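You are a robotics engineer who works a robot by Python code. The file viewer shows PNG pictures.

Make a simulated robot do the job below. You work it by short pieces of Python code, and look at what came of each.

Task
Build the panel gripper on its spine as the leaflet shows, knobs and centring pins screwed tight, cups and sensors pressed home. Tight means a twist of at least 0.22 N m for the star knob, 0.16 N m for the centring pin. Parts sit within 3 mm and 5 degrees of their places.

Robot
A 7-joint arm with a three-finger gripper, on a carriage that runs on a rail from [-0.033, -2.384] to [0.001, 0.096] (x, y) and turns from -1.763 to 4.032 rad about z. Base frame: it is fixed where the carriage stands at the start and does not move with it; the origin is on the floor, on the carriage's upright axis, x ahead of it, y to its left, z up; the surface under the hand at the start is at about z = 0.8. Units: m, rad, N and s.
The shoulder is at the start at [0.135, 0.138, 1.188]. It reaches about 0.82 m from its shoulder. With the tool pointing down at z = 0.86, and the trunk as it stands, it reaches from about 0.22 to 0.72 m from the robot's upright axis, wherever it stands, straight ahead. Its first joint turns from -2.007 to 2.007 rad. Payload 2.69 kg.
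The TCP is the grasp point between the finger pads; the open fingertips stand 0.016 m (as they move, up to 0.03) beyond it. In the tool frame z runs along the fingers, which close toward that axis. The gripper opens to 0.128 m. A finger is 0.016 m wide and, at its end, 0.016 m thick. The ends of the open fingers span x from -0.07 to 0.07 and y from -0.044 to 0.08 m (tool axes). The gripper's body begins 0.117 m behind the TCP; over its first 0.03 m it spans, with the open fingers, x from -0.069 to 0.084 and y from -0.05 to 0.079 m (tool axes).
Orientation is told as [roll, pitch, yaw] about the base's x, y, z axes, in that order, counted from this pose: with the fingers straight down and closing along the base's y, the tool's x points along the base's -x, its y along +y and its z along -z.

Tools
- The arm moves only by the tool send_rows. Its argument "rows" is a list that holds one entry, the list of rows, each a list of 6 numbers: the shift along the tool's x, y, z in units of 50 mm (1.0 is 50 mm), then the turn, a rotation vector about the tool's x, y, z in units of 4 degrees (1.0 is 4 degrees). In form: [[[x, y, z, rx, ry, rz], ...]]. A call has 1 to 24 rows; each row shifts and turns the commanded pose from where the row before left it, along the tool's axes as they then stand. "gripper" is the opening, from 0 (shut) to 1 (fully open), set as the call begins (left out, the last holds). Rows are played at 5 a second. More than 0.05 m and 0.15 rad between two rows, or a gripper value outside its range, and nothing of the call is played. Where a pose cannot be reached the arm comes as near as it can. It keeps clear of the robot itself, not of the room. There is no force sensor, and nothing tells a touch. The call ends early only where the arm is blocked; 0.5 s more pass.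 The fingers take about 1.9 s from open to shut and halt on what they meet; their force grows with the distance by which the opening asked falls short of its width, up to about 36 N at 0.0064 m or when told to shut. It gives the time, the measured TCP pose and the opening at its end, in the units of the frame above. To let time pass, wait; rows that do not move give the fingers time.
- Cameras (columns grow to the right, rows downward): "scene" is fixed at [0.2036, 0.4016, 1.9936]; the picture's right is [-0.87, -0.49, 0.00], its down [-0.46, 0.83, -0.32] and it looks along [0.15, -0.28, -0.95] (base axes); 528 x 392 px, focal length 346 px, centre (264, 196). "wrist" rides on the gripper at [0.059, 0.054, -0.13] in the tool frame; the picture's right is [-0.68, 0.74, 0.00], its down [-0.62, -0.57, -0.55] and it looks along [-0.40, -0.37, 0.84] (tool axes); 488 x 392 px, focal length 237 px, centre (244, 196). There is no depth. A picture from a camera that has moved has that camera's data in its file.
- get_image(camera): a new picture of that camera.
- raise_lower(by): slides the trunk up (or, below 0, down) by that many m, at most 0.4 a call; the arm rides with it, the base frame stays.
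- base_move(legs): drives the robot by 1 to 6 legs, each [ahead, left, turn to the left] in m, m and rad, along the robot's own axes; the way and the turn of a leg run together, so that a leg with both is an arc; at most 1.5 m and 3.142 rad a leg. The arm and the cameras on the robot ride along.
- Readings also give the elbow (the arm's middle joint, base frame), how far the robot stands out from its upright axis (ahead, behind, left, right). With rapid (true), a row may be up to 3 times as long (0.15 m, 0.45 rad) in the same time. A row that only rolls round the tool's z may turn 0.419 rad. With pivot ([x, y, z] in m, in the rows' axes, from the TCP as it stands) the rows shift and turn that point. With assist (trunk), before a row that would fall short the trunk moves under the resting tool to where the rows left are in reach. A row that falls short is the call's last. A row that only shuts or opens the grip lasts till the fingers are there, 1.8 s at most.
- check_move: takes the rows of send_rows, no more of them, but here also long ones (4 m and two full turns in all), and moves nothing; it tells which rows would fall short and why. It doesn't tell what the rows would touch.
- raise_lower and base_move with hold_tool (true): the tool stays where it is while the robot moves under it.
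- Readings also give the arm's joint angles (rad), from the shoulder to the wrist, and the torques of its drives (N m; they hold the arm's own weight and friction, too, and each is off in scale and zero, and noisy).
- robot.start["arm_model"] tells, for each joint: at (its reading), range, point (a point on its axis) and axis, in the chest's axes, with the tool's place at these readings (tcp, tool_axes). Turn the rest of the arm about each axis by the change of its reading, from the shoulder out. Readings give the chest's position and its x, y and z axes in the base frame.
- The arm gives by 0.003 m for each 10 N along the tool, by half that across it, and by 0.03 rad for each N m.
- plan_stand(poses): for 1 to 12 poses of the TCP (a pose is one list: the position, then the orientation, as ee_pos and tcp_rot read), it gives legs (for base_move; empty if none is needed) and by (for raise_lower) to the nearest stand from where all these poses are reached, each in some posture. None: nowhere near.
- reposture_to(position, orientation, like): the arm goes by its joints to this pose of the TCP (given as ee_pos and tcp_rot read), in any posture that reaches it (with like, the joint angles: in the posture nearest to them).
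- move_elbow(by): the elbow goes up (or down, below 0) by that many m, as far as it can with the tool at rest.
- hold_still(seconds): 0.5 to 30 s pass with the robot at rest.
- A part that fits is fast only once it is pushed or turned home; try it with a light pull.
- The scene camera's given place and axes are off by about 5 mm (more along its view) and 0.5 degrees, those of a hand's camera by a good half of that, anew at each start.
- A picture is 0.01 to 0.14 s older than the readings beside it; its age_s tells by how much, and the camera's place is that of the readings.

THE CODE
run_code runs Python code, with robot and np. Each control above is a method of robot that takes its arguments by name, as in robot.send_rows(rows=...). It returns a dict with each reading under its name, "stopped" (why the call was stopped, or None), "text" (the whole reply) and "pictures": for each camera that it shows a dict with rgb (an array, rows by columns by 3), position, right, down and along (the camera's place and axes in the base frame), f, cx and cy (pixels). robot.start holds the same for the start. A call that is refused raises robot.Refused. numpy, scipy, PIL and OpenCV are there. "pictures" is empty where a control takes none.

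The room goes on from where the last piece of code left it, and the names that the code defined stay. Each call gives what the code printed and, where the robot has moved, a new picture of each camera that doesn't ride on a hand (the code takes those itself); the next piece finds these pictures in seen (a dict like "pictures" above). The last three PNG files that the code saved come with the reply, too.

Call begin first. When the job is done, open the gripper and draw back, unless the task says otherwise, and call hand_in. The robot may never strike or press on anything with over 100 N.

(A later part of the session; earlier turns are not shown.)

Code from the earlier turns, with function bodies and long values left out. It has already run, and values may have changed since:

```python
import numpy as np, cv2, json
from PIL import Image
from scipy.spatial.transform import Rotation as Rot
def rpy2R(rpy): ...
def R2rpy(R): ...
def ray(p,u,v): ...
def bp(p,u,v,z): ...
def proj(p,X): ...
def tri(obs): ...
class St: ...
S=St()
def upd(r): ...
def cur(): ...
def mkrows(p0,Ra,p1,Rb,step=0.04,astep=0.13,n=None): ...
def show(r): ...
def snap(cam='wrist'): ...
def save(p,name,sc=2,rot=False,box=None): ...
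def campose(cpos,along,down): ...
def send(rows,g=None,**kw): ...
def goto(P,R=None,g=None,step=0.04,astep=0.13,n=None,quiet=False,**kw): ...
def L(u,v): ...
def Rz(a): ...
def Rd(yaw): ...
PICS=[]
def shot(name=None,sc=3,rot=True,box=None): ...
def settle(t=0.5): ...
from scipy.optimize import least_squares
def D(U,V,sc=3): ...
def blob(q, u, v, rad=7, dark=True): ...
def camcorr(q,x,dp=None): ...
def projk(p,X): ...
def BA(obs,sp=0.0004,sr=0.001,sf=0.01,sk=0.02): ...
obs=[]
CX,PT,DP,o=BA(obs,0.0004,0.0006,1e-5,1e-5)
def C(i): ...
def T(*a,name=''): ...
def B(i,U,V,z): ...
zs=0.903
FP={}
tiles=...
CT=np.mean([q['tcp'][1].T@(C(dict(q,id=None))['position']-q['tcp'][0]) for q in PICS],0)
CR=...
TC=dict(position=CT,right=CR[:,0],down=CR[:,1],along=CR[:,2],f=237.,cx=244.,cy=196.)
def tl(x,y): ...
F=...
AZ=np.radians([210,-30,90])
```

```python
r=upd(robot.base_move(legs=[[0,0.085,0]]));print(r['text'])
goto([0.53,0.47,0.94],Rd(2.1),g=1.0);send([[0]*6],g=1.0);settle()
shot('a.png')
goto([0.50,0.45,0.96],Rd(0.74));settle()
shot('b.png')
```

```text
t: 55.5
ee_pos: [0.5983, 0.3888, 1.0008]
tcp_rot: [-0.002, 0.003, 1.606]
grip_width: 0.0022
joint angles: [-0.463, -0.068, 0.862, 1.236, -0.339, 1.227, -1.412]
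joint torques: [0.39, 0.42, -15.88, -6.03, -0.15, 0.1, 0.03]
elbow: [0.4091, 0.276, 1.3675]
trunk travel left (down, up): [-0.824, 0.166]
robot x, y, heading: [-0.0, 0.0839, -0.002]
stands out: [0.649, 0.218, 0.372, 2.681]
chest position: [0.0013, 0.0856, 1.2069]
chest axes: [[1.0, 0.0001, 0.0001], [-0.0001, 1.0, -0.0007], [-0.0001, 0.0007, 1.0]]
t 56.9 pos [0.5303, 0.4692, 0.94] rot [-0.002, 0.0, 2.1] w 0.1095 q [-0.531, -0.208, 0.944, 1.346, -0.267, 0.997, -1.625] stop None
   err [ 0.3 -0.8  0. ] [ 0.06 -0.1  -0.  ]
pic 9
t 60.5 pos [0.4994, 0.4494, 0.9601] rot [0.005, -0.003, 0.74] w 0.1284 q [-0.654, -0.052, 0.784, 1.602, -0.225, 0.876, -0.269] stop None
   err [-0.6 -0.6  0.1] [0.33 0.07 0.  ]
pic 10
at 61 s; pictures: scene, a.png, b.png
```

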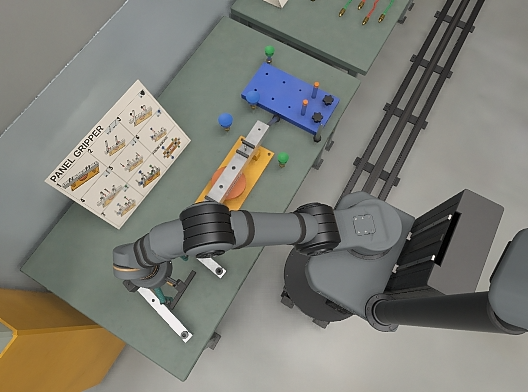

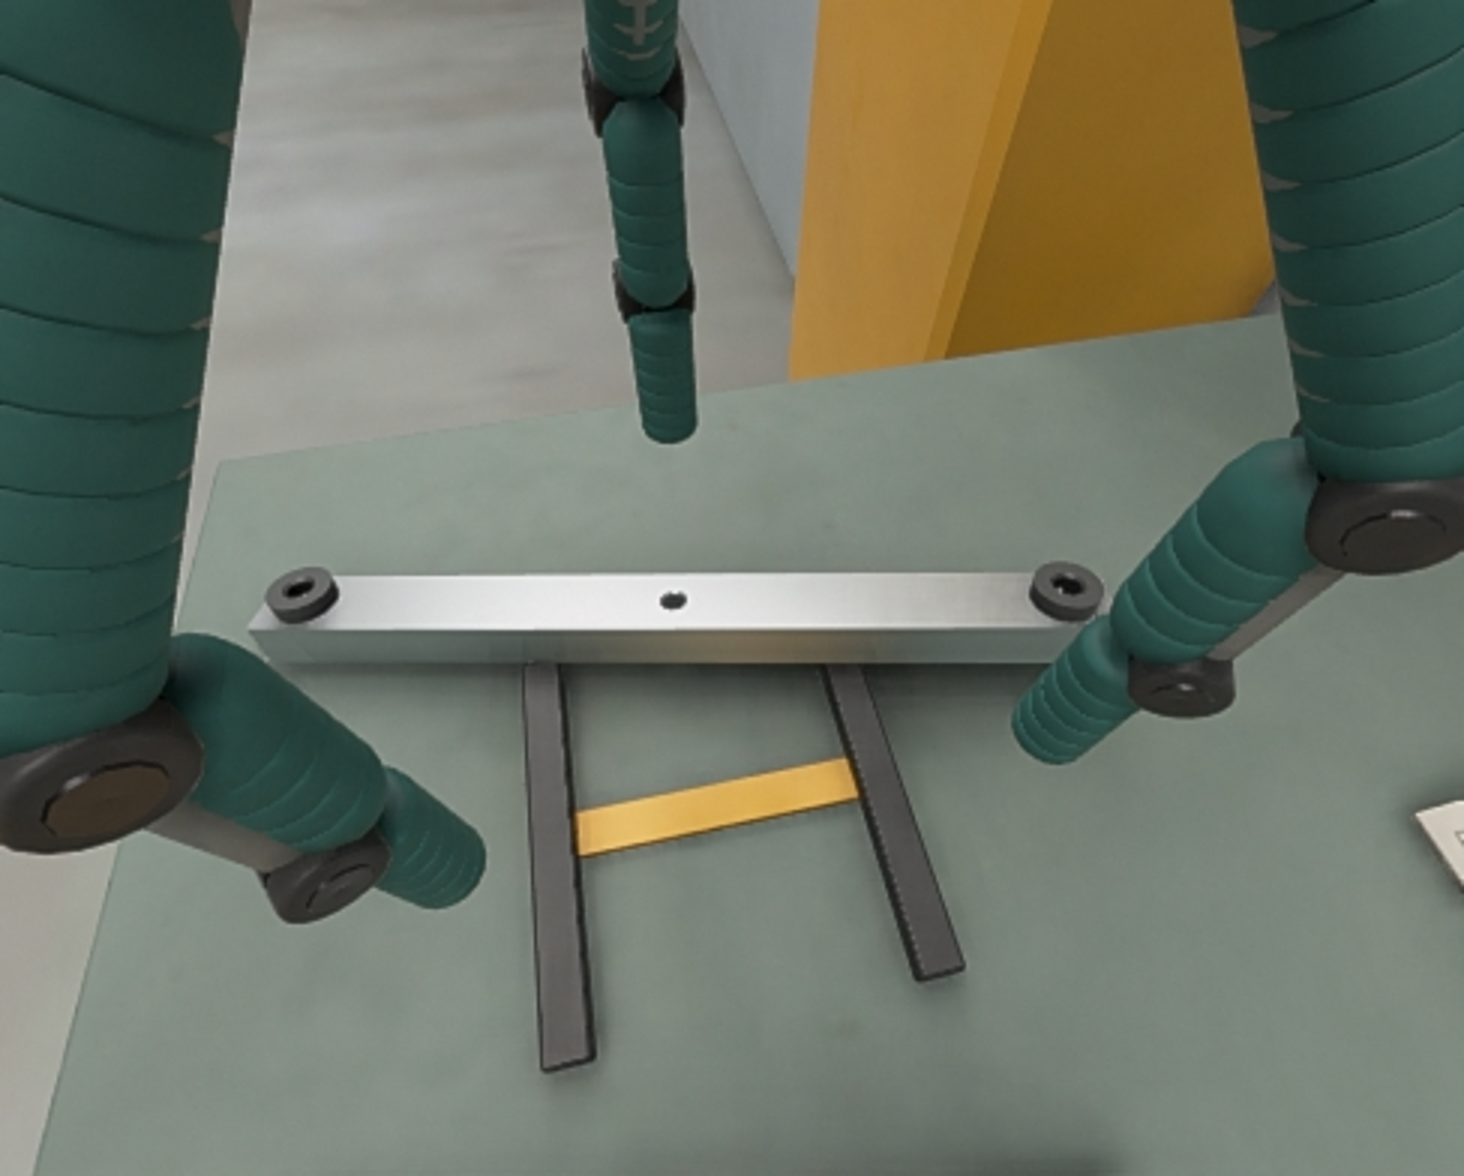

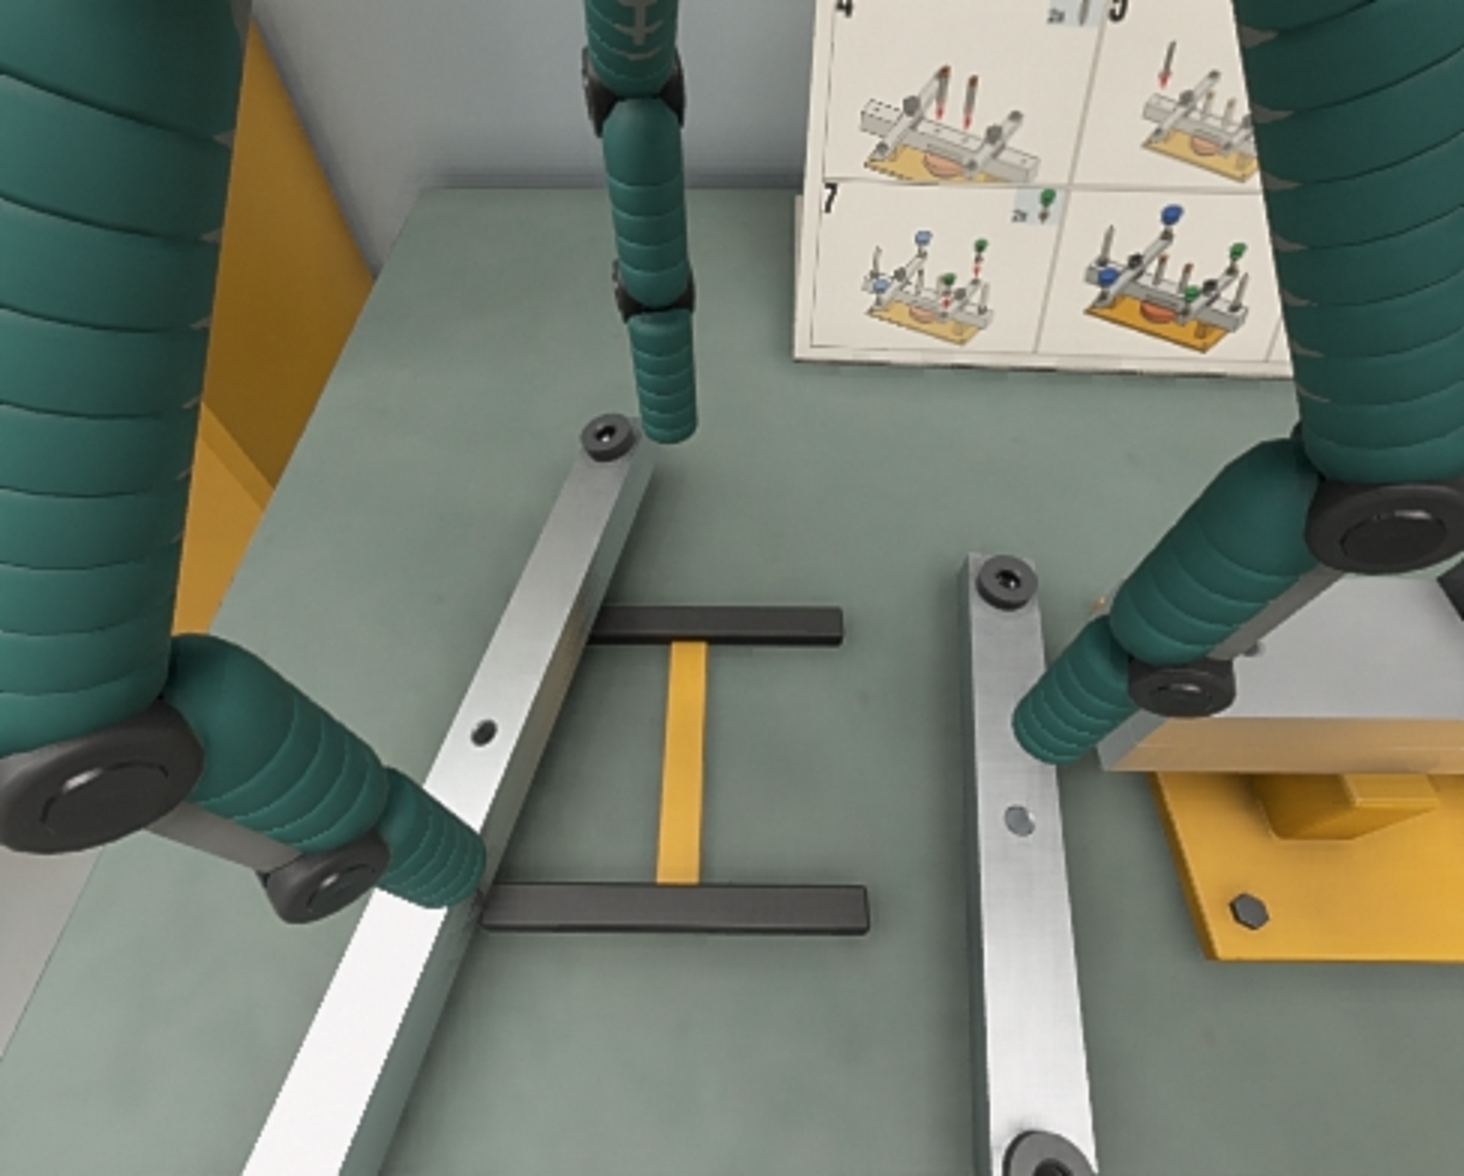

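```python
for U,V in [(882,572),(939,577),(856,1152),(945,1173)]: print(B(1,U,V,0.825))
T((1,238,1138),(9,299,587),(4,268,81),name='long near sock')
T((1,564,465),(9,1066,583),(10,607,433),name='long far sock')
T((1,447,728),(9,673,600),(10,483,732),name='long hole')
T((1,905,805),(10,1019,821),(0,212,878),name='short hole')
T((1,774,860),(9,545,1070),(10,868,886),name='rack corner?')
# rails on spine
print('railR', [B(6,U,V,0.913) for U,V in [(597,655),(620,655),(584,781),(608,781),(716,655),(741,655),(714,781),(741,781)]])
T((6,741,655),(4,757,315),(7,767,391),(5,276,372),name='rail top corner')
print('spine corners',B(6,1008,673,zs),B(6,1036,799,zs),B(7,787,286,zs),B(7,877,292,zs))
save(PICS[6],'a.png',10,True,(240,110,310,190))
save(PICS[1],'b.png',10,True,(150,0,220,140))
```

```text
[0.6164 0.338  0.825 ]
[0.6133 0.3085 0.825 ]
[0.3763 0.3753 0.825 ]
[0.3707 0.346  0.825 ]
long near sock [0.3798 0.5808 0.8349] [[0.8, -1.6], [-1.3, -0.6], [0.1, 0.4]]
long far sock [0.6635 0.5066 0.8553] [[0.5, -0.3], [-0.2, -0.1], [-0.5, 0.2]]
long hole [0.523  0.5427 0.8376] [[0.4, -0.6], [-0.2, 0.5], [-0.9, 0.3]]
short hole [0.4933 0.3432 0.8248] [[0.4, -0.4], [-0.3, 1.1], [0.0, -0.5]]
rack corner? [0.4656 0.4021 0.8446] [[0.8, -0.9], [-1.6, 3.8], [-3.5, -0.3]]
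railR [array([ 0.5439, -0.0149,  0.913 ]), array([ 0.5439, -0.0232,  0.913 ]), array([ 0.4974, -0.0153,  0.913 ]), array([ 0.4974, -0.0231,  0.913 ]), array([ 0.5436, -0.0579,  0.913 ]), array([ 0.5436, -0.0669,  0.913 ]), array([ 0.4971, -0.0575,  0.913 ]), array([ 0.4971, -0.0663,  0.913 ])]
rail top corner [ 0.5415 -0.0652  0.9166] [[1.6, -0.0], [-1.2, -1.3], [-0.9, 0.6], [0.8, 0.6]]
spine corners [ 0.5408 -0.1663  0.903 ] [ 0.4937 -0.165   0.903 ] [ 0.5417 -0.164   0.903 ] [ 0.4939 -0.1651  0.903 ]
at 61 s; pictures: a.png, b.png
```

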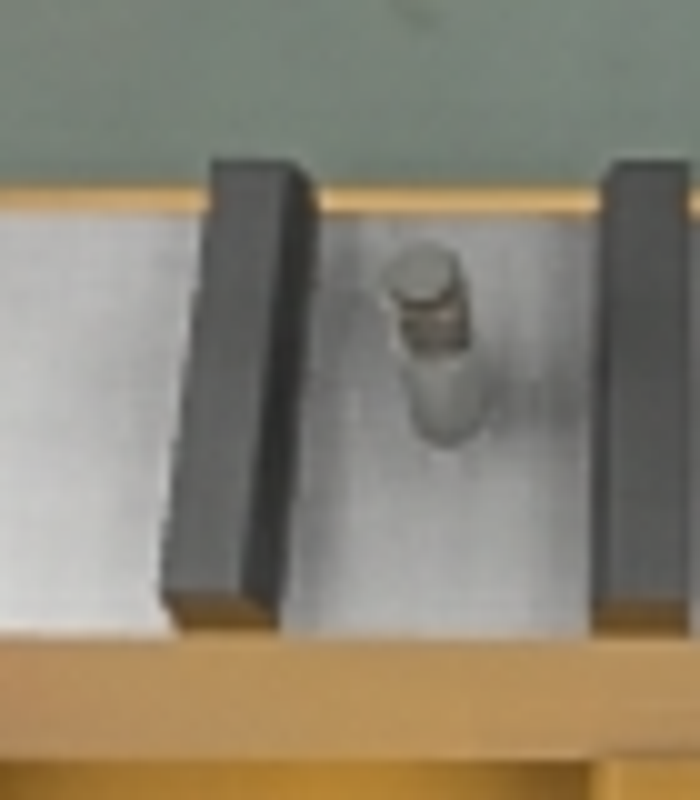

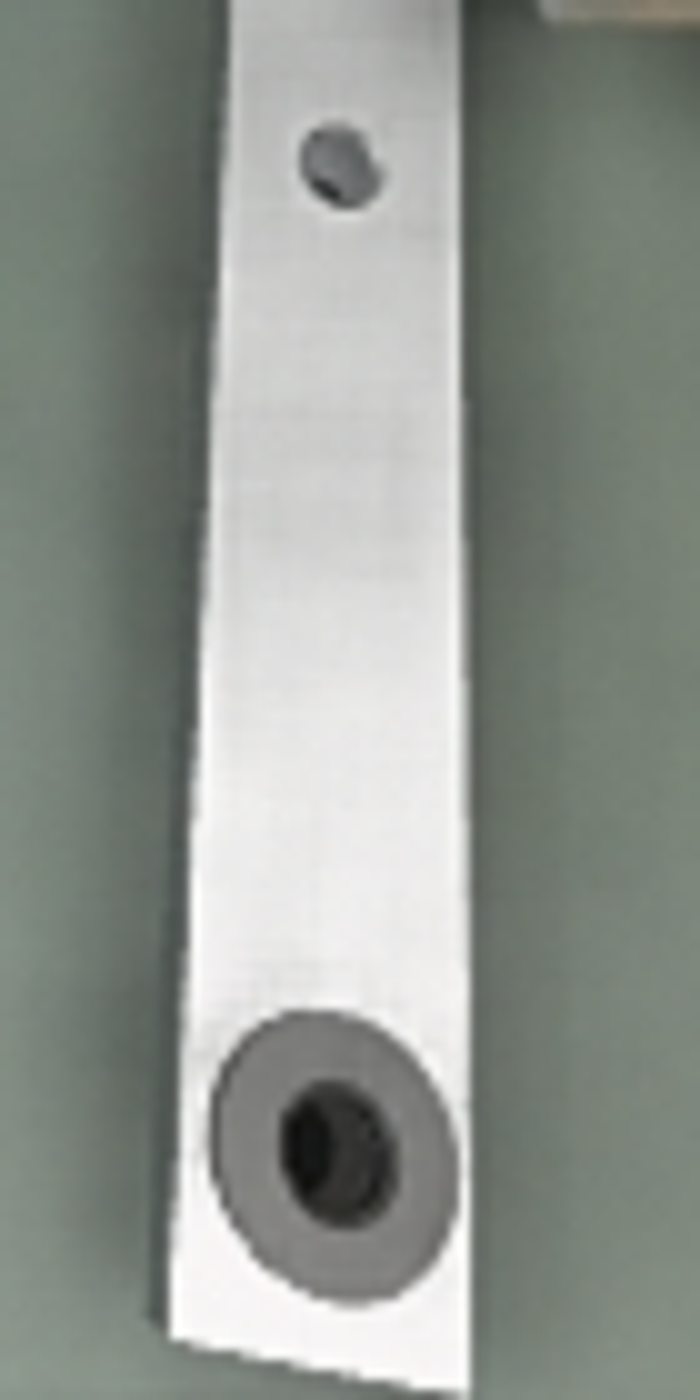

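```python
def ID(uv,sc=3): return (np.array([488,392])-np.array(uv))*sc
print(ID(proj(C(10),PT['bNL'])),ID(blob(PICS[10],*D(1249,911),rad=11)))
goto([0.56,0.56,0.93],Rd(-0.3));settle()
shot('a.png')
goto([0.50,0.56,0.93],Rd(-1.0));settle()
shot('b.png')
```

```text
[1251.2927  907.4415] [1248.6243  911.5944]
t 63.5 pos [0.556, 0.5513, 0.9308] rot [0.001, -0.001, -0.245] w 0.1284 q [-0.665, -0.119, 1.388, 0.321, -0.525, 1.719, 0.501] stop None
   err [-4.  -8.7  0.8] [ 0.04 -0.07  3.15]
pic 11
t 65.9 pos [0.4998, 0.5614, 0.9307] rot [-0.003, -0.003, -1.001] w 0.1284 q [-0.307, -0.672, 1.29, 0.562, -0.454, 1.539, 1.531] stop None
   err [-0.2  1.4  0.7] [-0.24  0.05 -0.06]
pic 12
at 66 s; pictures: scene, a.png, b.png
```

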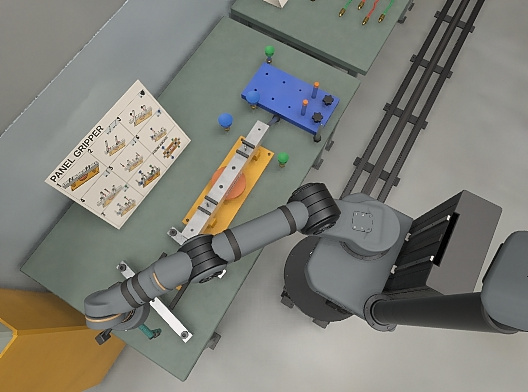

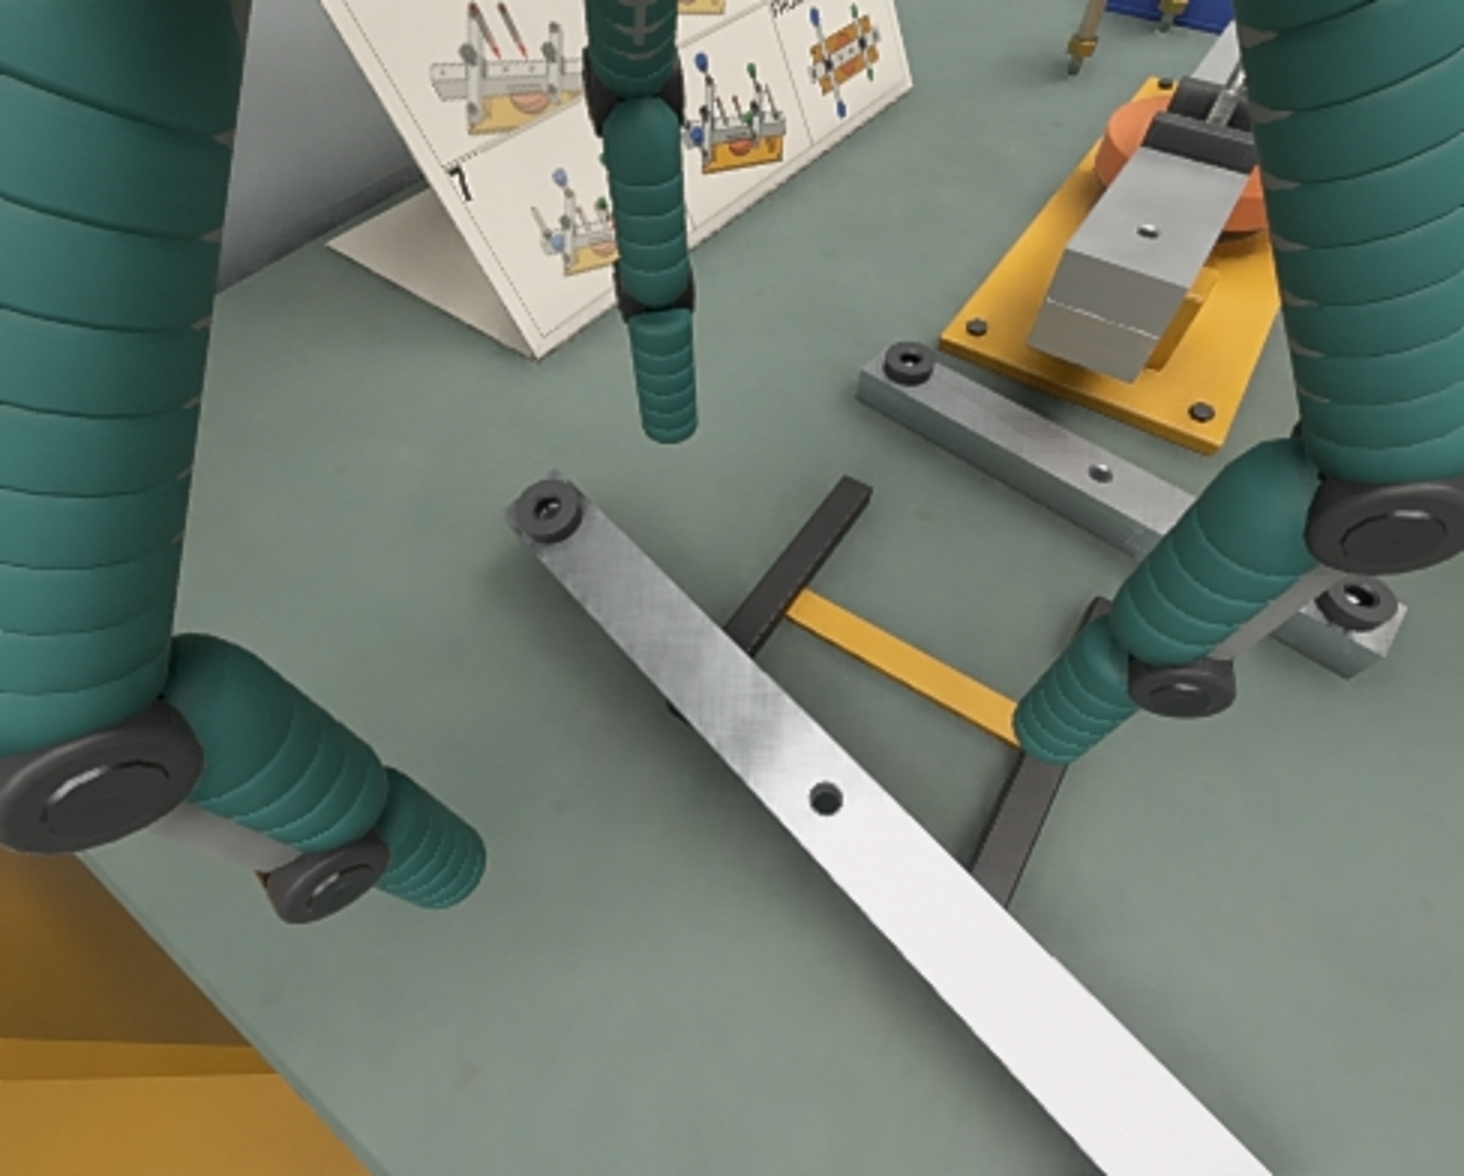

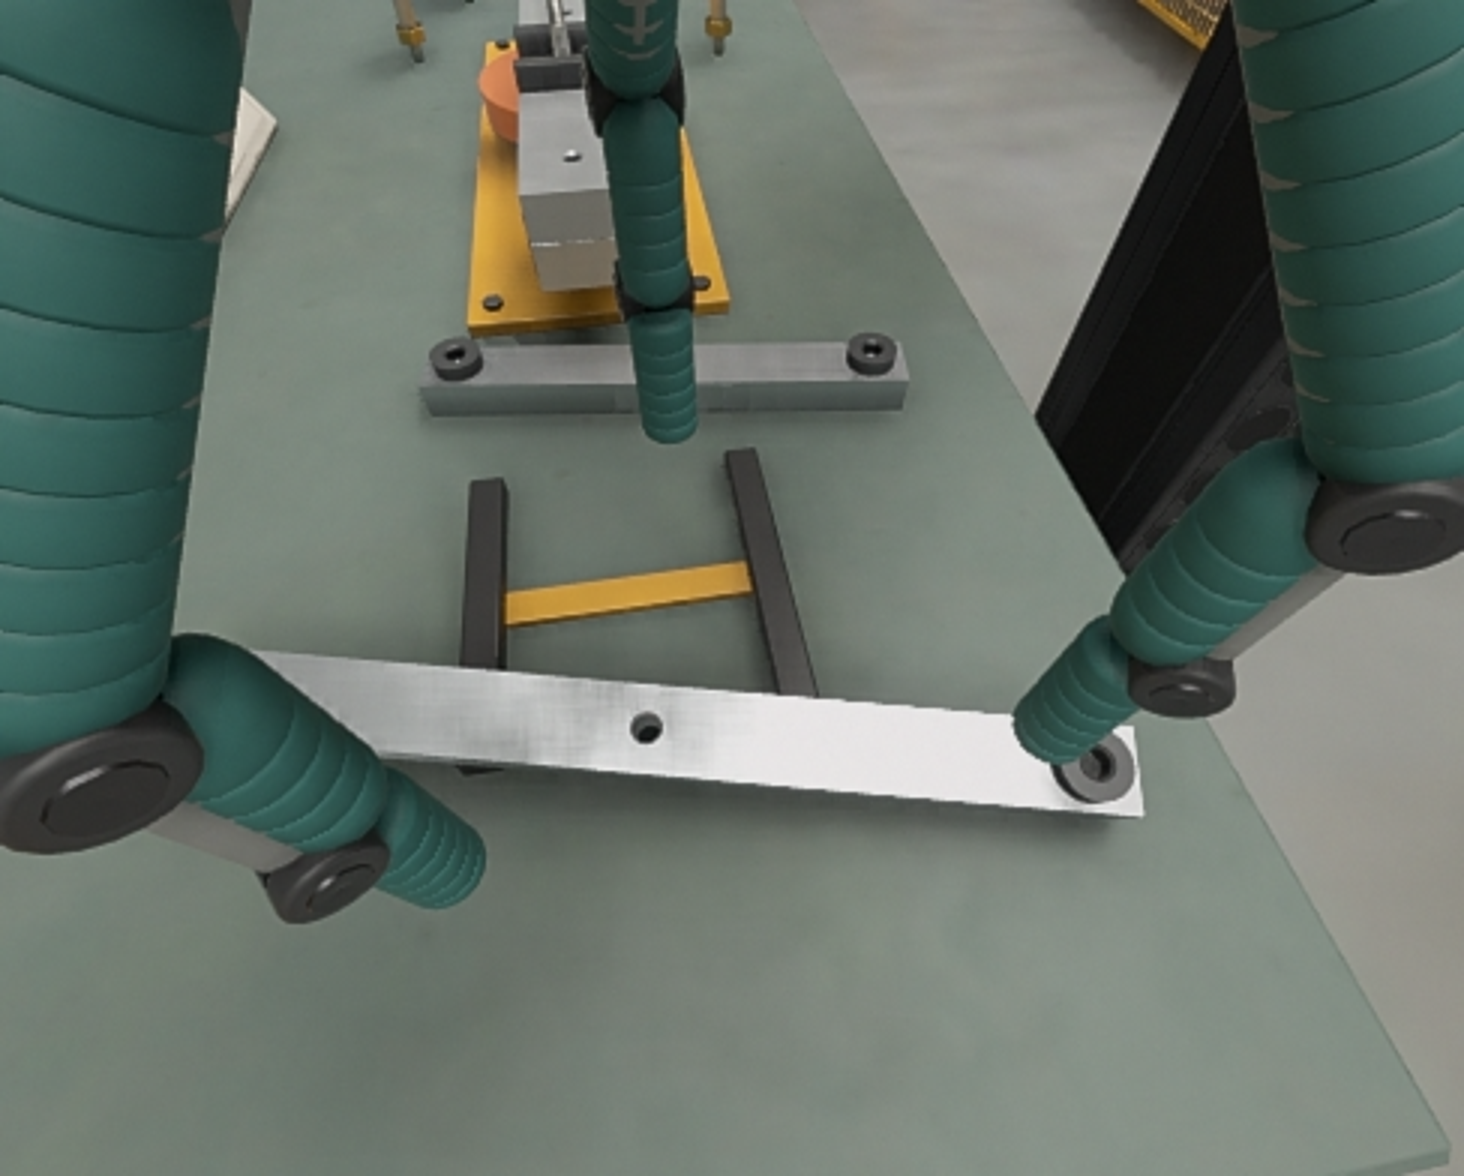

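```python
EX={
'bNL':{10:(1249,911),11:(1201,411)},
'bFL':{8:(798,536),11:(976,327),12:(492,302)},
'pL':{4:(490,76),11:(1148,231),12:(572,155)},
'shN':{1:(904,1101),8:(475,402),4:(333,187),11:(1361,597),12:(872,349)},
'shF':{1:(912,598),8:(816,437),0:(313,675),10:(1008,579),11:(909,358),12:(455,354)},
'shH':{1:(905,805),0:(212,878),4:(464,170),10:(1019,821),11:(1100,472)},
'loN':{1:(238,1138),8:(511,202),4:(268,81),9:(299,587),12:(1095,764)},
'loF':{1:(564,465),8:(899,234),9:(1066,583),10:(607,433),11:(547,508)},
'loH':{1:(447,728),8:(697,226),9:(673,600),10:(483,732),11:(826,799),12:(646,728)},
}
obs2=obs+[(n,i,*D(U,V)) for n,d in EX.items() for i,(U,V) in d.items()]
CX,PT,DP,o=BA(obs2,0.0005,0.0008,1e-5,1e-5)
for k,v in PT.items(): print(k,v)
for k,v in DP.items(): print(k,v*1000)
print([(ob[0],ob[1],np.round(r*0.25,2)) for ob,r in zip(obs2,o.fun[:2*len(obs2)].reshape(-1,2)) if np.linalg.norm(r)>1.6])
print(np.linalg.norm(PT['loF']-PT['loN']),np.linalg.norm(PT['shF']-PT['shN']),(PT['loF']+PT['loN'])/2-PT['loH'],(PT['shF']+PT['shN'])/2-PT['shH'])
```

```text
cam [-0.0018  0.0006  0.0001 -0.0073 -0.0016  0.0015 -0.     -0.    ] 
 sd [0.0003 0.0017 0.0025 0.0008 0.0008 0.0007 0.     0.    ] rms px 0.14740757669525034 cost 108.62076761985102 127
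bFL [0.5831 0.2635 0.8163]
bNL [0.4631 0.2647 0.8162]
bNR [ 0.4583 -0.1051  0.8146]
hFL [ 0.6413 -0.3181  0.8294]
hFR [ 0.6399 -0.4085  0.8295]
hML [ 0.5607 -0.317   0.83  ]
hMR [ 0.5596 -0.4074  0.8297]
hNL [ 0.4855 -0.3159  0.83  ]
hNR [ 0.4843 -0.4064  0.8296]
loF [0.6689 0.5088 0.8497]
loH [0.5238 0.5438 0.8351]
loN [0.3792 0.5818 0.8342]
pL [0.5235 0.2947 0.9044]
pR [ 0.5176 -0.1358  0.9023]
sL [0.5213 0.1195 0.9029]
sR [0.5202 0.0392 0.902 ]
shF [0.5969 0.3261 0.8305]
shH [0.493  0.3429 0.8247]
shN [0.3892 0.3585 0.8305]
0 [ 0.2751 -0.0594 -0.4089 -0.3317 -0.1371  0.5028]
1 [-0.9252  0.9171  0.7537  0.4545  0.1833  0.6172]
2 [-0.0751 -0.3305 -0.4756  0.0942  0.3108 -0.5977]
3 [ 0.5263 -0.0964  0.424  -0.2367 -0.4196  0.2676]
4 [ 0.3916 -0.0558  0.2178  0.9294 -0.0779  0.7191]
5 [-0.387   0.4688  0.4361  0.104  -0.0817  0.2782]
6 [-0.1272  0.1019 -0.1651  0.3337  0.1691 -0.7184]
7 [-0.1117 -0.2138  0.2197 -0.1222  0.1755 -0.2085]
8 [-0.6369  0.118   0.2147 -0.0671 -0.141  -0.0559]
9 [ 1.0361 -0.313   0.2327 -0.0171 -0.3724 -0.6492]
10 [ 0.5091 -0.2779  0.2842 -0.5464 -0.057   0.7702]
11 [-0.4184  0.0408 -0.9345  0.483   0.1054 -0.7014]
12 [-0.0567 -0.2998 -0.7988  0.403   0.1379 -0.2523]
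[('shN', 11, array([0.36, 0.36])), ('shF', 1, array([-0.25,  0.5 ])), ('loF', 9, array([-0.35, -0.35])), ('loF', 10, array([ 0.36, -0.2 ])), ('loH', 9, array([0.23, 0.51]))]
0.2990880472426068 0.21022315348683718 [0.0002 0.0015 0.0068] [ 0.0001 -0.0006  0.0058]
at 66 s; pictures: none, as the robot has not moved
```

```python
CT=np.mean([q['tcp'][1].T@(C(dict(q,id=None))['position']-q['tcp'][0]) for q in PICS],0)
CR=Rot.from_matrix([q['tcp'][1].T@np.stack([C(dict(q,id=None))[k] for k in('right','down','along')],1) for q in PICS]).mean().as_matrix()
TC=dict(position=CT,right=CR[:,0],down=CR[:,1],along=CR[:,2],f=237.,cx=244.,cy=196.)
print(CT)
SPC=np.array([0.5207,0.0794,0.9025]);SPA=-0.0137
SX=Rz(SPA)@[1,0,0];SY=Rz(SPA)@[0,1,0];EZ=np.array([0,0,1.])
def SP(y,x=0,z=0): return SPC+SY*y+SX*x+EZ*z
def unit(v): v=np.array(v,float);return v/np.linalg.norm(v)
def circle(c,r,n=(0,0,1),k=40):
    n=unit(n);a=unit(np.cross(n,[0.3,1,0.1]));b=np.cross(n,a);t=np.linspace(0,2*np.pi,k+1)
    return np.array(c)+r*(np.outer(np.cos(t),a)+np.outer(np.sin(t),b))
def barwire(c,Rb,half):
    # c: centre of top face, Rb columns: along, across, up
    L=half+0.0165;w=0.015;out=[]
    top=np.array([[-L,-w,0],[L,-w,0],[L,w,0],[-L,w,0],[-L,-w,0]]);bot=top-[0,0,0.02]
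    out+=[top,bot,circle([0,0,0],0.005)]
    for s_ in(-1,1): out+=[circle([s_*half,0,0.006],0.013),circle([s_*half,0,0.006],0.006)]
    return [c+w_@Rb.T for w_ in out]
def spinewire():
    o=[np.array([SP(y,x) for y,x in[(-.245,-.024),(.245,-.024),(.245,.024),(-.245,.024),(-.245,-.024)]])]
    for s_ in(-1,1):
        o+=[circle(SP(s_*.04),.0065),circle(SP(s_*.215),.0045),circle(SP(s_*.12),.004),circle(SP(s_*.12,0,.033),.004)]
        for t in(-1,1):
            o+=[np.array([SP(s_*.12+t*y,x,.010) for y,x in[(.017,-.024),(.0255,-.024),(.0255,.024),(.017,.024),(.017,-.024)]])]
    return o
def view(cam,wires=(),name='a.png',sc=3,box=None,cols=None):
    # box in the rotated picture's pixel coords (x0,y0,x1,y1)
    im=np.ascontiguousarray(cam['rgb'][::-1,::-1]);x0,y0,x1,y1=box or (0,0,488,392)
    im=cv2.resize(im[y0:y1,x0:x1],None,fx=sc,fy=sc,interpolation=cv2.INTER_CUBIC)
    for k,w in enumerate(wires):
        w=np.atleast_2d(w)
        if ((w-cam['position'])@cam['along']).min()<0.02: continue
        P=(np.array([488,392])-proj(cam,w)-[x0,y0])*sc-0.5
        col=(255,0,0) if cols is None else cols[k]
        if len(P)==1: cv2.drawMarker(im,tuple(np.round(P[0]).astype(int)),col,cv2.MARKER_CROSS,14,1)
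        else: cv2.polylines(im,[np.round(P*16).astype(np.int32)],False,col,1,cv2.LINE_AA,4)
    if name: Image.fromarray(im).save(name)
    return im
def barR(ax,up=(0,0,1)):
    a=unit(ax);b=unit(np.cross(up,a));return np.stack([a,b,np.cross(a,b)],1)
RB0=Rd(-np.pi/3)  # tool for a bar along +x, single finger on its -y side
Rl=barR(PT['loF']-PT['loN']);cl_=PT['loH']
def bargrasp(c,Rb,s=0,depth=0.006): return c+Rb@[s,0.0077,-depth+0.0225],Rb@RB0
Pg,Rg=bargrasp(cl_,Rl)
def fine(P,R,tol=0.0007,atol=0.004,it=2,quiet=False,**kw):
    P=np.array(P,float)
    goto(P,R,quiet=True,**kw);settle()
    for i in range(it):
        p,Rm=cur()
        if S.r.get('stopped') or (np.linalg.norm(p-P)<tol*1.7 and Rot.from_matrix(Rm@R.T).magnitude()<atol*1.7):break
        goto(P,R,quiet=True);settle()
    p,Rm=cur()
    if not quiet: show(S.r);print('   err',np.round((p-P)*1000,1),np.round(np.degrees(Rot.from_matrix(Rm@R.T).as_rotvec()),2))
fine(Pg+Rl[:,2]*0.035,Rg,g=0.58)
q=shot();view(C(q),barwire(cl_,Rl,0.15),sc=3,box=(0,100,488,330))
print(S.r['joint torques'])
```

```text
[ 0.0602  0.0535 -0.131 ]
t 70.0 pos [0.5237, 0.5525, 0.8875] rot [0.044, -0.026, -1.293] w 0.0745 q [-0.276, -0.689, 1.396, 0.513, -0.463, 1.436, 1.861] stop None
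   err [0.6 0.6 0.9] [-0.02  0.04  0.1 ]
pic 13
[0.36, 0.35, -18.72, -6.3, -0.13, -0.11, -0.01]
at 70 s; pictures: scene, a.png
```

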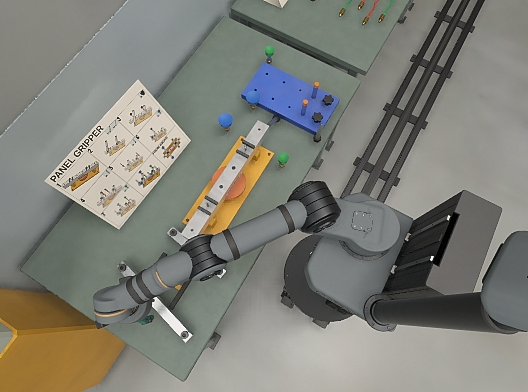

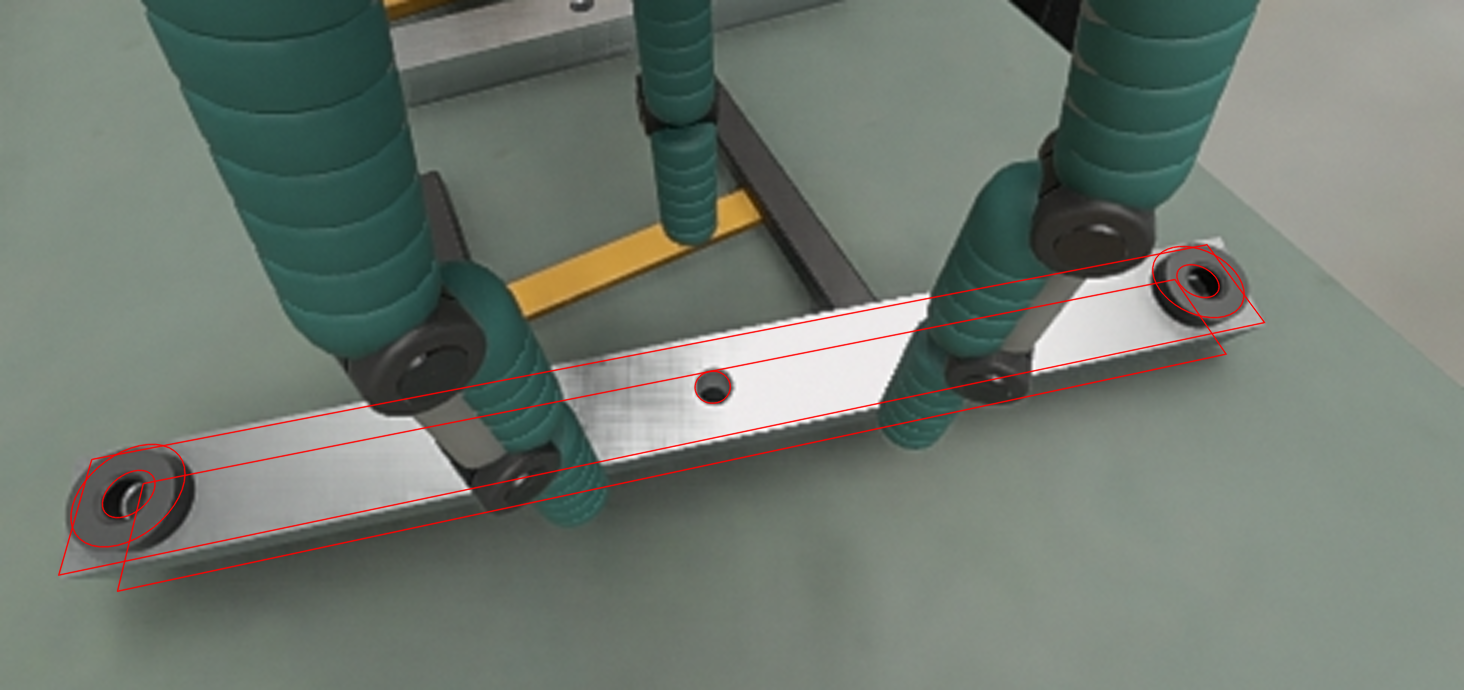

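```python
print(robot.check_move(rows=[mkrows(*cur(),Pg,Rg,0.012)])['text'])
fine(Pg,Rg,step=0.012,it=1)
print(S.r['joint torques'])
send([[0]*6],g=0.40);show(S.r)
send([[0]*6],g=0.0);settle();show(S.r);print(S.r['joint torques'])
q=shot();view(C(q),barwire(cl_,Rl,0.15),sc=3,box=(0,100,488,330))
```

```text
every row is in reach
t 72.5 pos [0.5277, 0.5515, 0.852] rot [0.044, -0.026, -1.293] w 0.0745 q [-0.312, -0.635, 1.48, 0.48, -0.44, 1.37, 1.871] stop None
   err [2.8 0.  0.4] [-0.02  0.04  0.1 ]
[0.33, 0.21, -18.78, -6.12, -0.15, -0.1, 0.02]
t 73.3 pos [0.5277, 0.5515, 0.852] rot [0.044, -0.026, -1.291] w 0.0511 q [-0.312, -0.637, 1.48, 0.48, -0.44, 1.37, 1.871] stop None
t 75.8 pos [0.5284, 0.5513, 0.8491] rot [0.046, -0.02, -1.294] w 0.0442 q [-0.305, -0.641, 1.482, 0.482, -0.436, 1.365, 1.874] stop None
[0.12, 0.19, -21.65, -7.46, -0.18, -0.16, -0.03]
pic 14
at 76 s; pictures: scene, a.png
```

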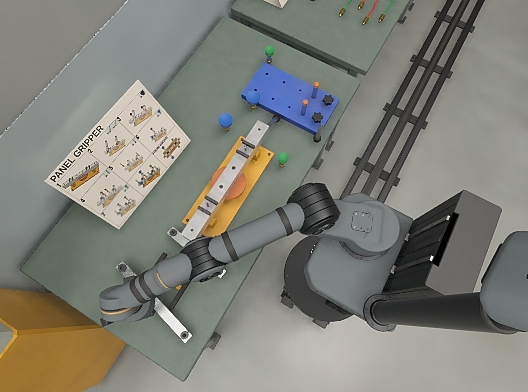

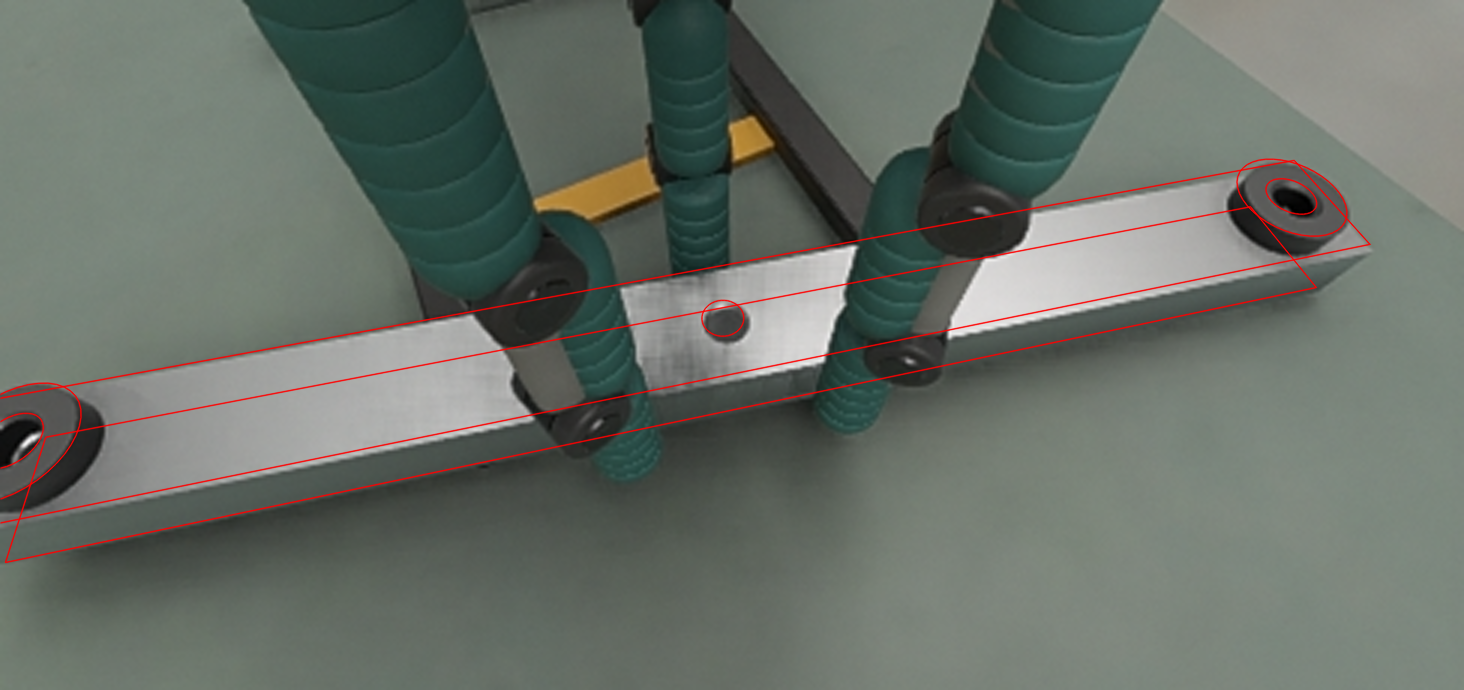

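```python
p,R=cur()
goto(p+[0,0,0.03],R,step=0.01);print(S.r['joint torques'])
goto(p+[0,-0.03,0.15],R,step=0.025)
Rseat=Rz(SPA)
Ps,Rs=bargrasp(SP(0.12,0,0.02),Rseat)
print(Ps)
goto(Ps+[0,0,0.065],Rs,step=0.03);settle();show(S.r);print(S.r['joint torques'])
q=shot();view(C(q),spinewire(),sc=3)
```

```text
t 77.6 pos [0.5257, 0.5519, 0.8808] rot [0.046, -0.022, -1.293] w 0.0442 q [-0.284, -0.67, 1.407, 0.518, -0.454, 1.414, 1.862] stop None
   err [-2.7  0.6  1.7] [-0.11 -0.03  0.06]
[0.66, -0.1, -21.73, -7.3, -0.23, -0.21, 0.01]
t 79.1 pos [0.5306, 0.5212, 0.9977] rot [0.046, -0.021, -1.294] w 0.0442 q [-0.178, -0.759, 1.11, 0.67, -0.52, 1.597, 1.768] stop None
   err [ 2.2 -0.1 -1.4] [-0.06 -0.02  0.  ]
[0.5224 0.2071 0.939 ]
t 81.9 pos [0.5215, 0.2085, 1.0048] rot [-0.001, -0.005, -1.063] w 0.0442 q [0.817, -1.412, 0.712, 1.468, -0.312, 1.127, 1.356] stop None
   err [-0.9  1.4  0.8] [-0.28 -0.09 -0.12]
t 82.4 pos [0.5213, 0.208, 1.005] rot [-0.002, -0.004, -1.066] w 0.0442 q [0.817, -1.412, 0.712, 1.468, -0.312, 1.127, 1.356] stop None
[0.04, 0.47, -16.97, -7.11, -0.1, 0.03, -0.01]
pic 15
at 82 s; pictures: scene, a.png
```

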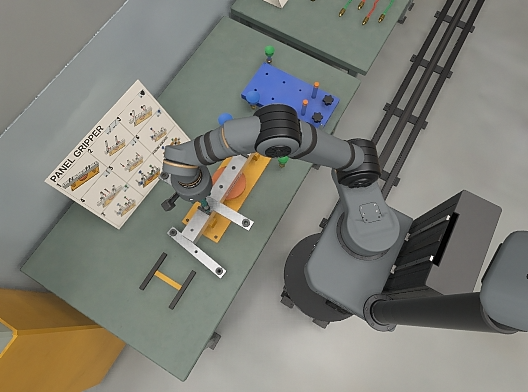

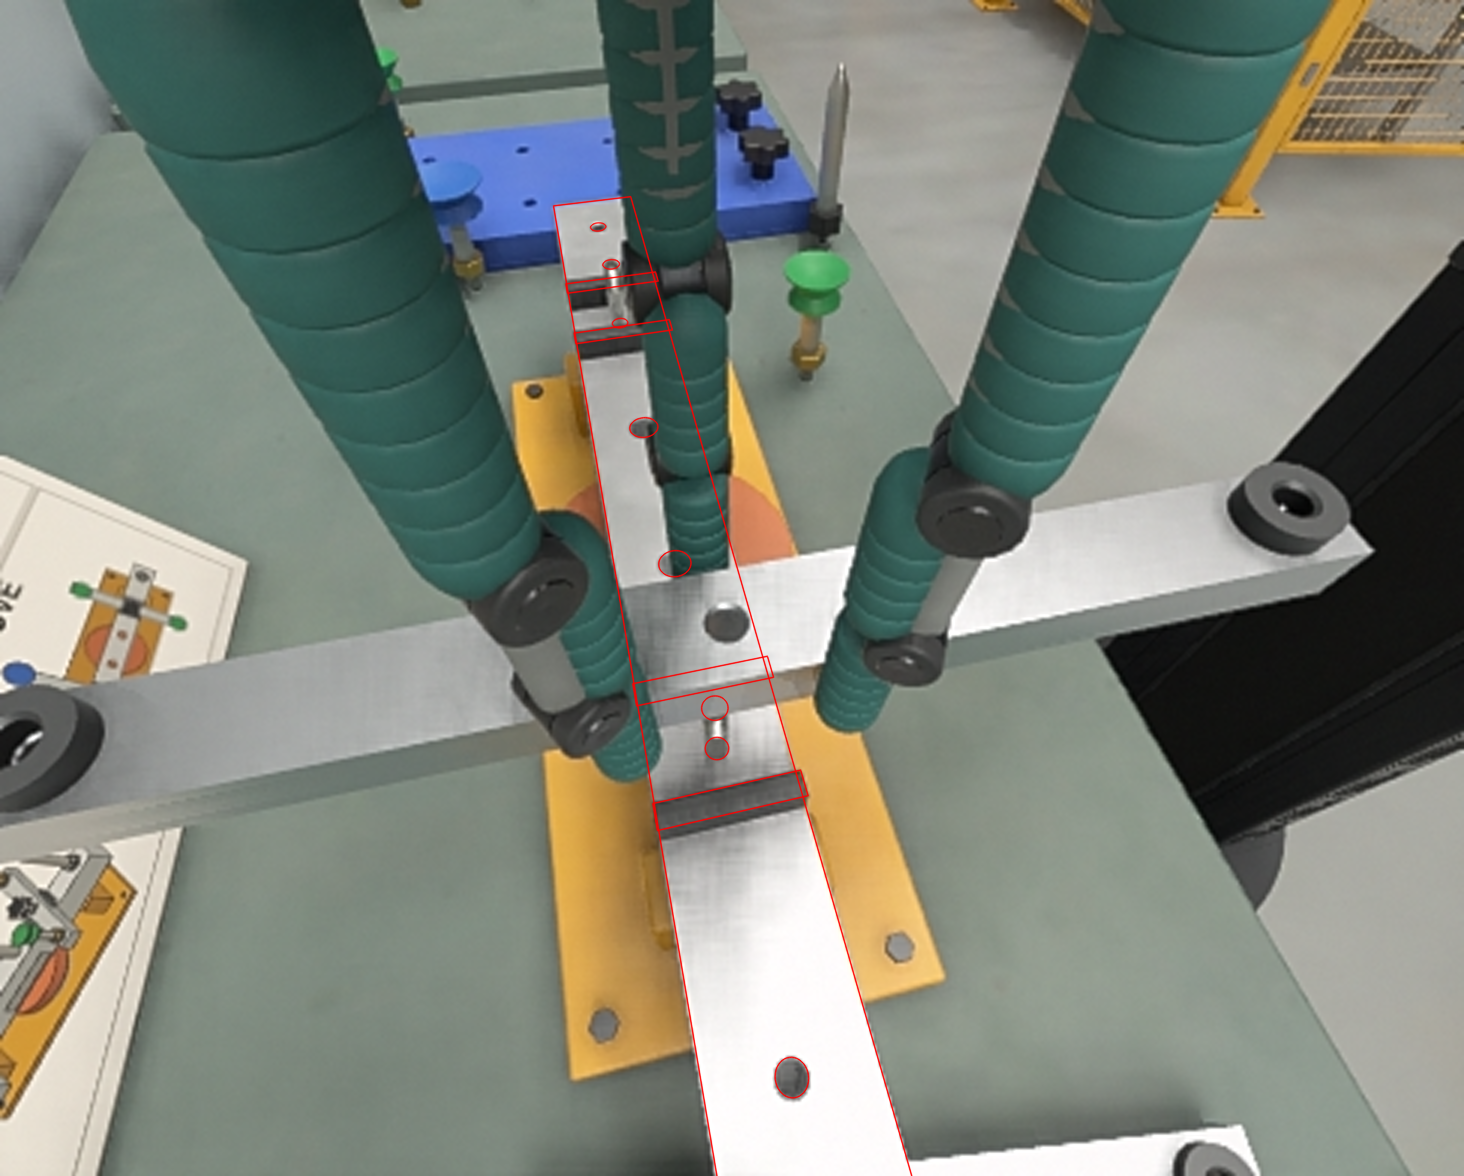

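```python
from scipy.ndimage import map_coordinates, gaussian_filter
def fingermask(rgb,d=3):
    f=gaussian_filter(rgb.astype(np.float32),(0.7,0.7,0));r,g,b=f[...,0],f[...,1],f[...,2]
    m=(g>r*1.35+3)&(b>r*1.2)&(g>b*0.95)&(g<b*1.35)
    m=cv2.morphologyEx(m.astype(np.uint8),cv2.MORPH_OPEN,np.ones((3,3),np.uint8))
    return cv2.dilate(m,np.ones((2*d+1,2*d+1),np.uint8))>0
def dens(w,ds=0.002):
    w=np.asarray(w);out=[];tan=[]
    for a,b in zip(w[:-1],w[1:]):
        n=max(1,int(round(np.linalg.norm(b-a)/ds)));t=(np.arange(n)+.5)/n
        out.append(a+np.outer(t,b-a));tan.append(np.tile(unit(b-a),(n,1)))
    return np.vstack(out),np.vstack(tan)
def edges(cam,X,Tn,rng,mask=None,thr=6):
    img=cam['rgb'].astype(np.float32)
    P=proj(cam,X);t=proj(cam,X+Tn*1e-4)-P;t/=np.linalg.norm(t,axis=1,keepdims=True)+1e-12;N=np.stack([-t[:,1],t[:,0]],1)
    s_=np.arange(-rng-0.75,rng+0.76,0.125)
    prof=0
    for o_ in(-0.6,0,0.6):
        Q=P[:,None]+N[:,None]*s_[None,:,None]+t[:,None]*o_
        prof=prof+np.stack([map_coordinates(img[...,c],[Q[...,1]-.5,Q[...,0]-.5],order=1,mode='nearest') for c in range(3)],-1)/3
    G=np.linalg.norm(prof[:,12:]-prof[:,:-12],axis=-1)/1.732;sc=s_[6:-6]
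    k=G.argmax(1);gm=G.max(1)
    ok=(gm>thr)&(k>0)&(k<len(sc)-1)&(P[:,0]>3)&(P[:,0]<485)&(P[:,1]>3)&(P[:,1]<389)&((X-cam['position'])@cam['along']>0.03)
    W=np.clip(G-0.7*gm[:,None],0,None)*(np.abs(sc[None]-sc[k][:,None])<1.2);off=(W*sc).sum(1)/(W.sum(1)+1e-9)
    if mask is not None: ok&=~mask[np.clip(P[:,1].astype(int),0,391),np.clip(P[:,0].astype(int),0,487)]
    return P+N*off[:,None],N,ok
def xf(x,c,X): return c+(X-c)@Rot.from_rotvec(x[3:6]).as_matrix().T+x[:3]
def edgefit(cam,wires,c,sig,mask=None,rngs=(3,2,1.5,1.5),ds=0.002,spx=0.6,thr=6,verbose=True):
    XT=[dens(w,ds) for w in wires];X=np.vstack([a for a,b in XT]);Tn=np.vstack([b for a,b in XT]);x=np.zeros(6);sig=np.array(sig,float)
    for rg in rngs:
        E,N,ok=edges(cam,xf(x,c,X),Tn,rg,mask,thr)
        for it in range(3):
            r=((proj(cam,xf(x,c,X[ok]))-E[ok])*N[ok]).sum(1);w=1/np.sqrt(1+(r/(0.25*rg))**2)
            o=least_squares(lambda z:np.r_[w*((proj(cam,xf(z,c,X[ok]))-E[ok])*N[ok]).sum(1)/spx,z/sig],x,x_scale=sig);x=o.x
    r=((proj(cam,xf(x,c,X[ok]))-E[ok])*N[ok]).sum(1)
    sd=np.sqrt(np.diag(np.linalg.inv(o.jac.T@o.jac)))
    if verbose: print('edgefit n',ok.sum(),'med',np.median(np.abs(r)).round(2),'x',np.round(x*1000,1),'sd',np.round(sd*1000,1))
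    return x
def polymask(cam,pts,d=3):
    m=np.zeros((392,488),np.uint8);h=cv2.convexHull(np.round(proj(cam,pts)).astype(np.int32));cv2.fillConvexPoly(m,h,1)
    return cv2.dilate(m,np.ones((2*d+1,2*d+1),np.uint8))>0
def tcam(q): return dict(TC,rgb=q['rgb'])
def fitbar(q,half,s0):
    Rb=RB0.T;c=-Rb@[s0,0.0077,0.0155]
    cam=tcam(q);m=fingermask(q['rgb'],4)
    for rngs in[(4,3,2),(2,1.5,1.5)]:
        w=barwire(c,Rb,half);ws=[w[0][0:2],w[0][2:4],w[1][2:4],w[2]]+w[3:]
        x=edgefit(cam,ws,c,[0.002,0.002,0.003,0.03,0.03,0.02],m,rngs)
        c=c+x[:3];Rb=Rot.from_rotvec(x[3:]).as_matrix()@Rb
    print('TCP in bar frame',-Rb.T@c,'rot',np.degrees(Rot.from_matrix(Rb.T@RB0.T).as_rotvec()))
    return c,Rb
cb,Rb=fitbar(q,0.15,0.003)
view(tcam(q),barwire(cb,Rb,0.15),sc=3,box=(0,130,488,300))
```

```text
edgefit n 511 med 0.22 x [  0.7   1.9  -1.4  15.3 -29.    1.7] sd [0.1 0.1 0.1 1.7 2.4 0.6]
edgefit n 488 med 0.19 x [-0.2  0.3  0.   2.6  0.2  1.2] sd [0.1 0.1 0.1 1.7 2.5 0.6]
TCP in bar frame [0.0013 0.0057 0.0143] rot [ 1.9429 -0.0683  0.1662]
at 82 s; pictures: a.png
```

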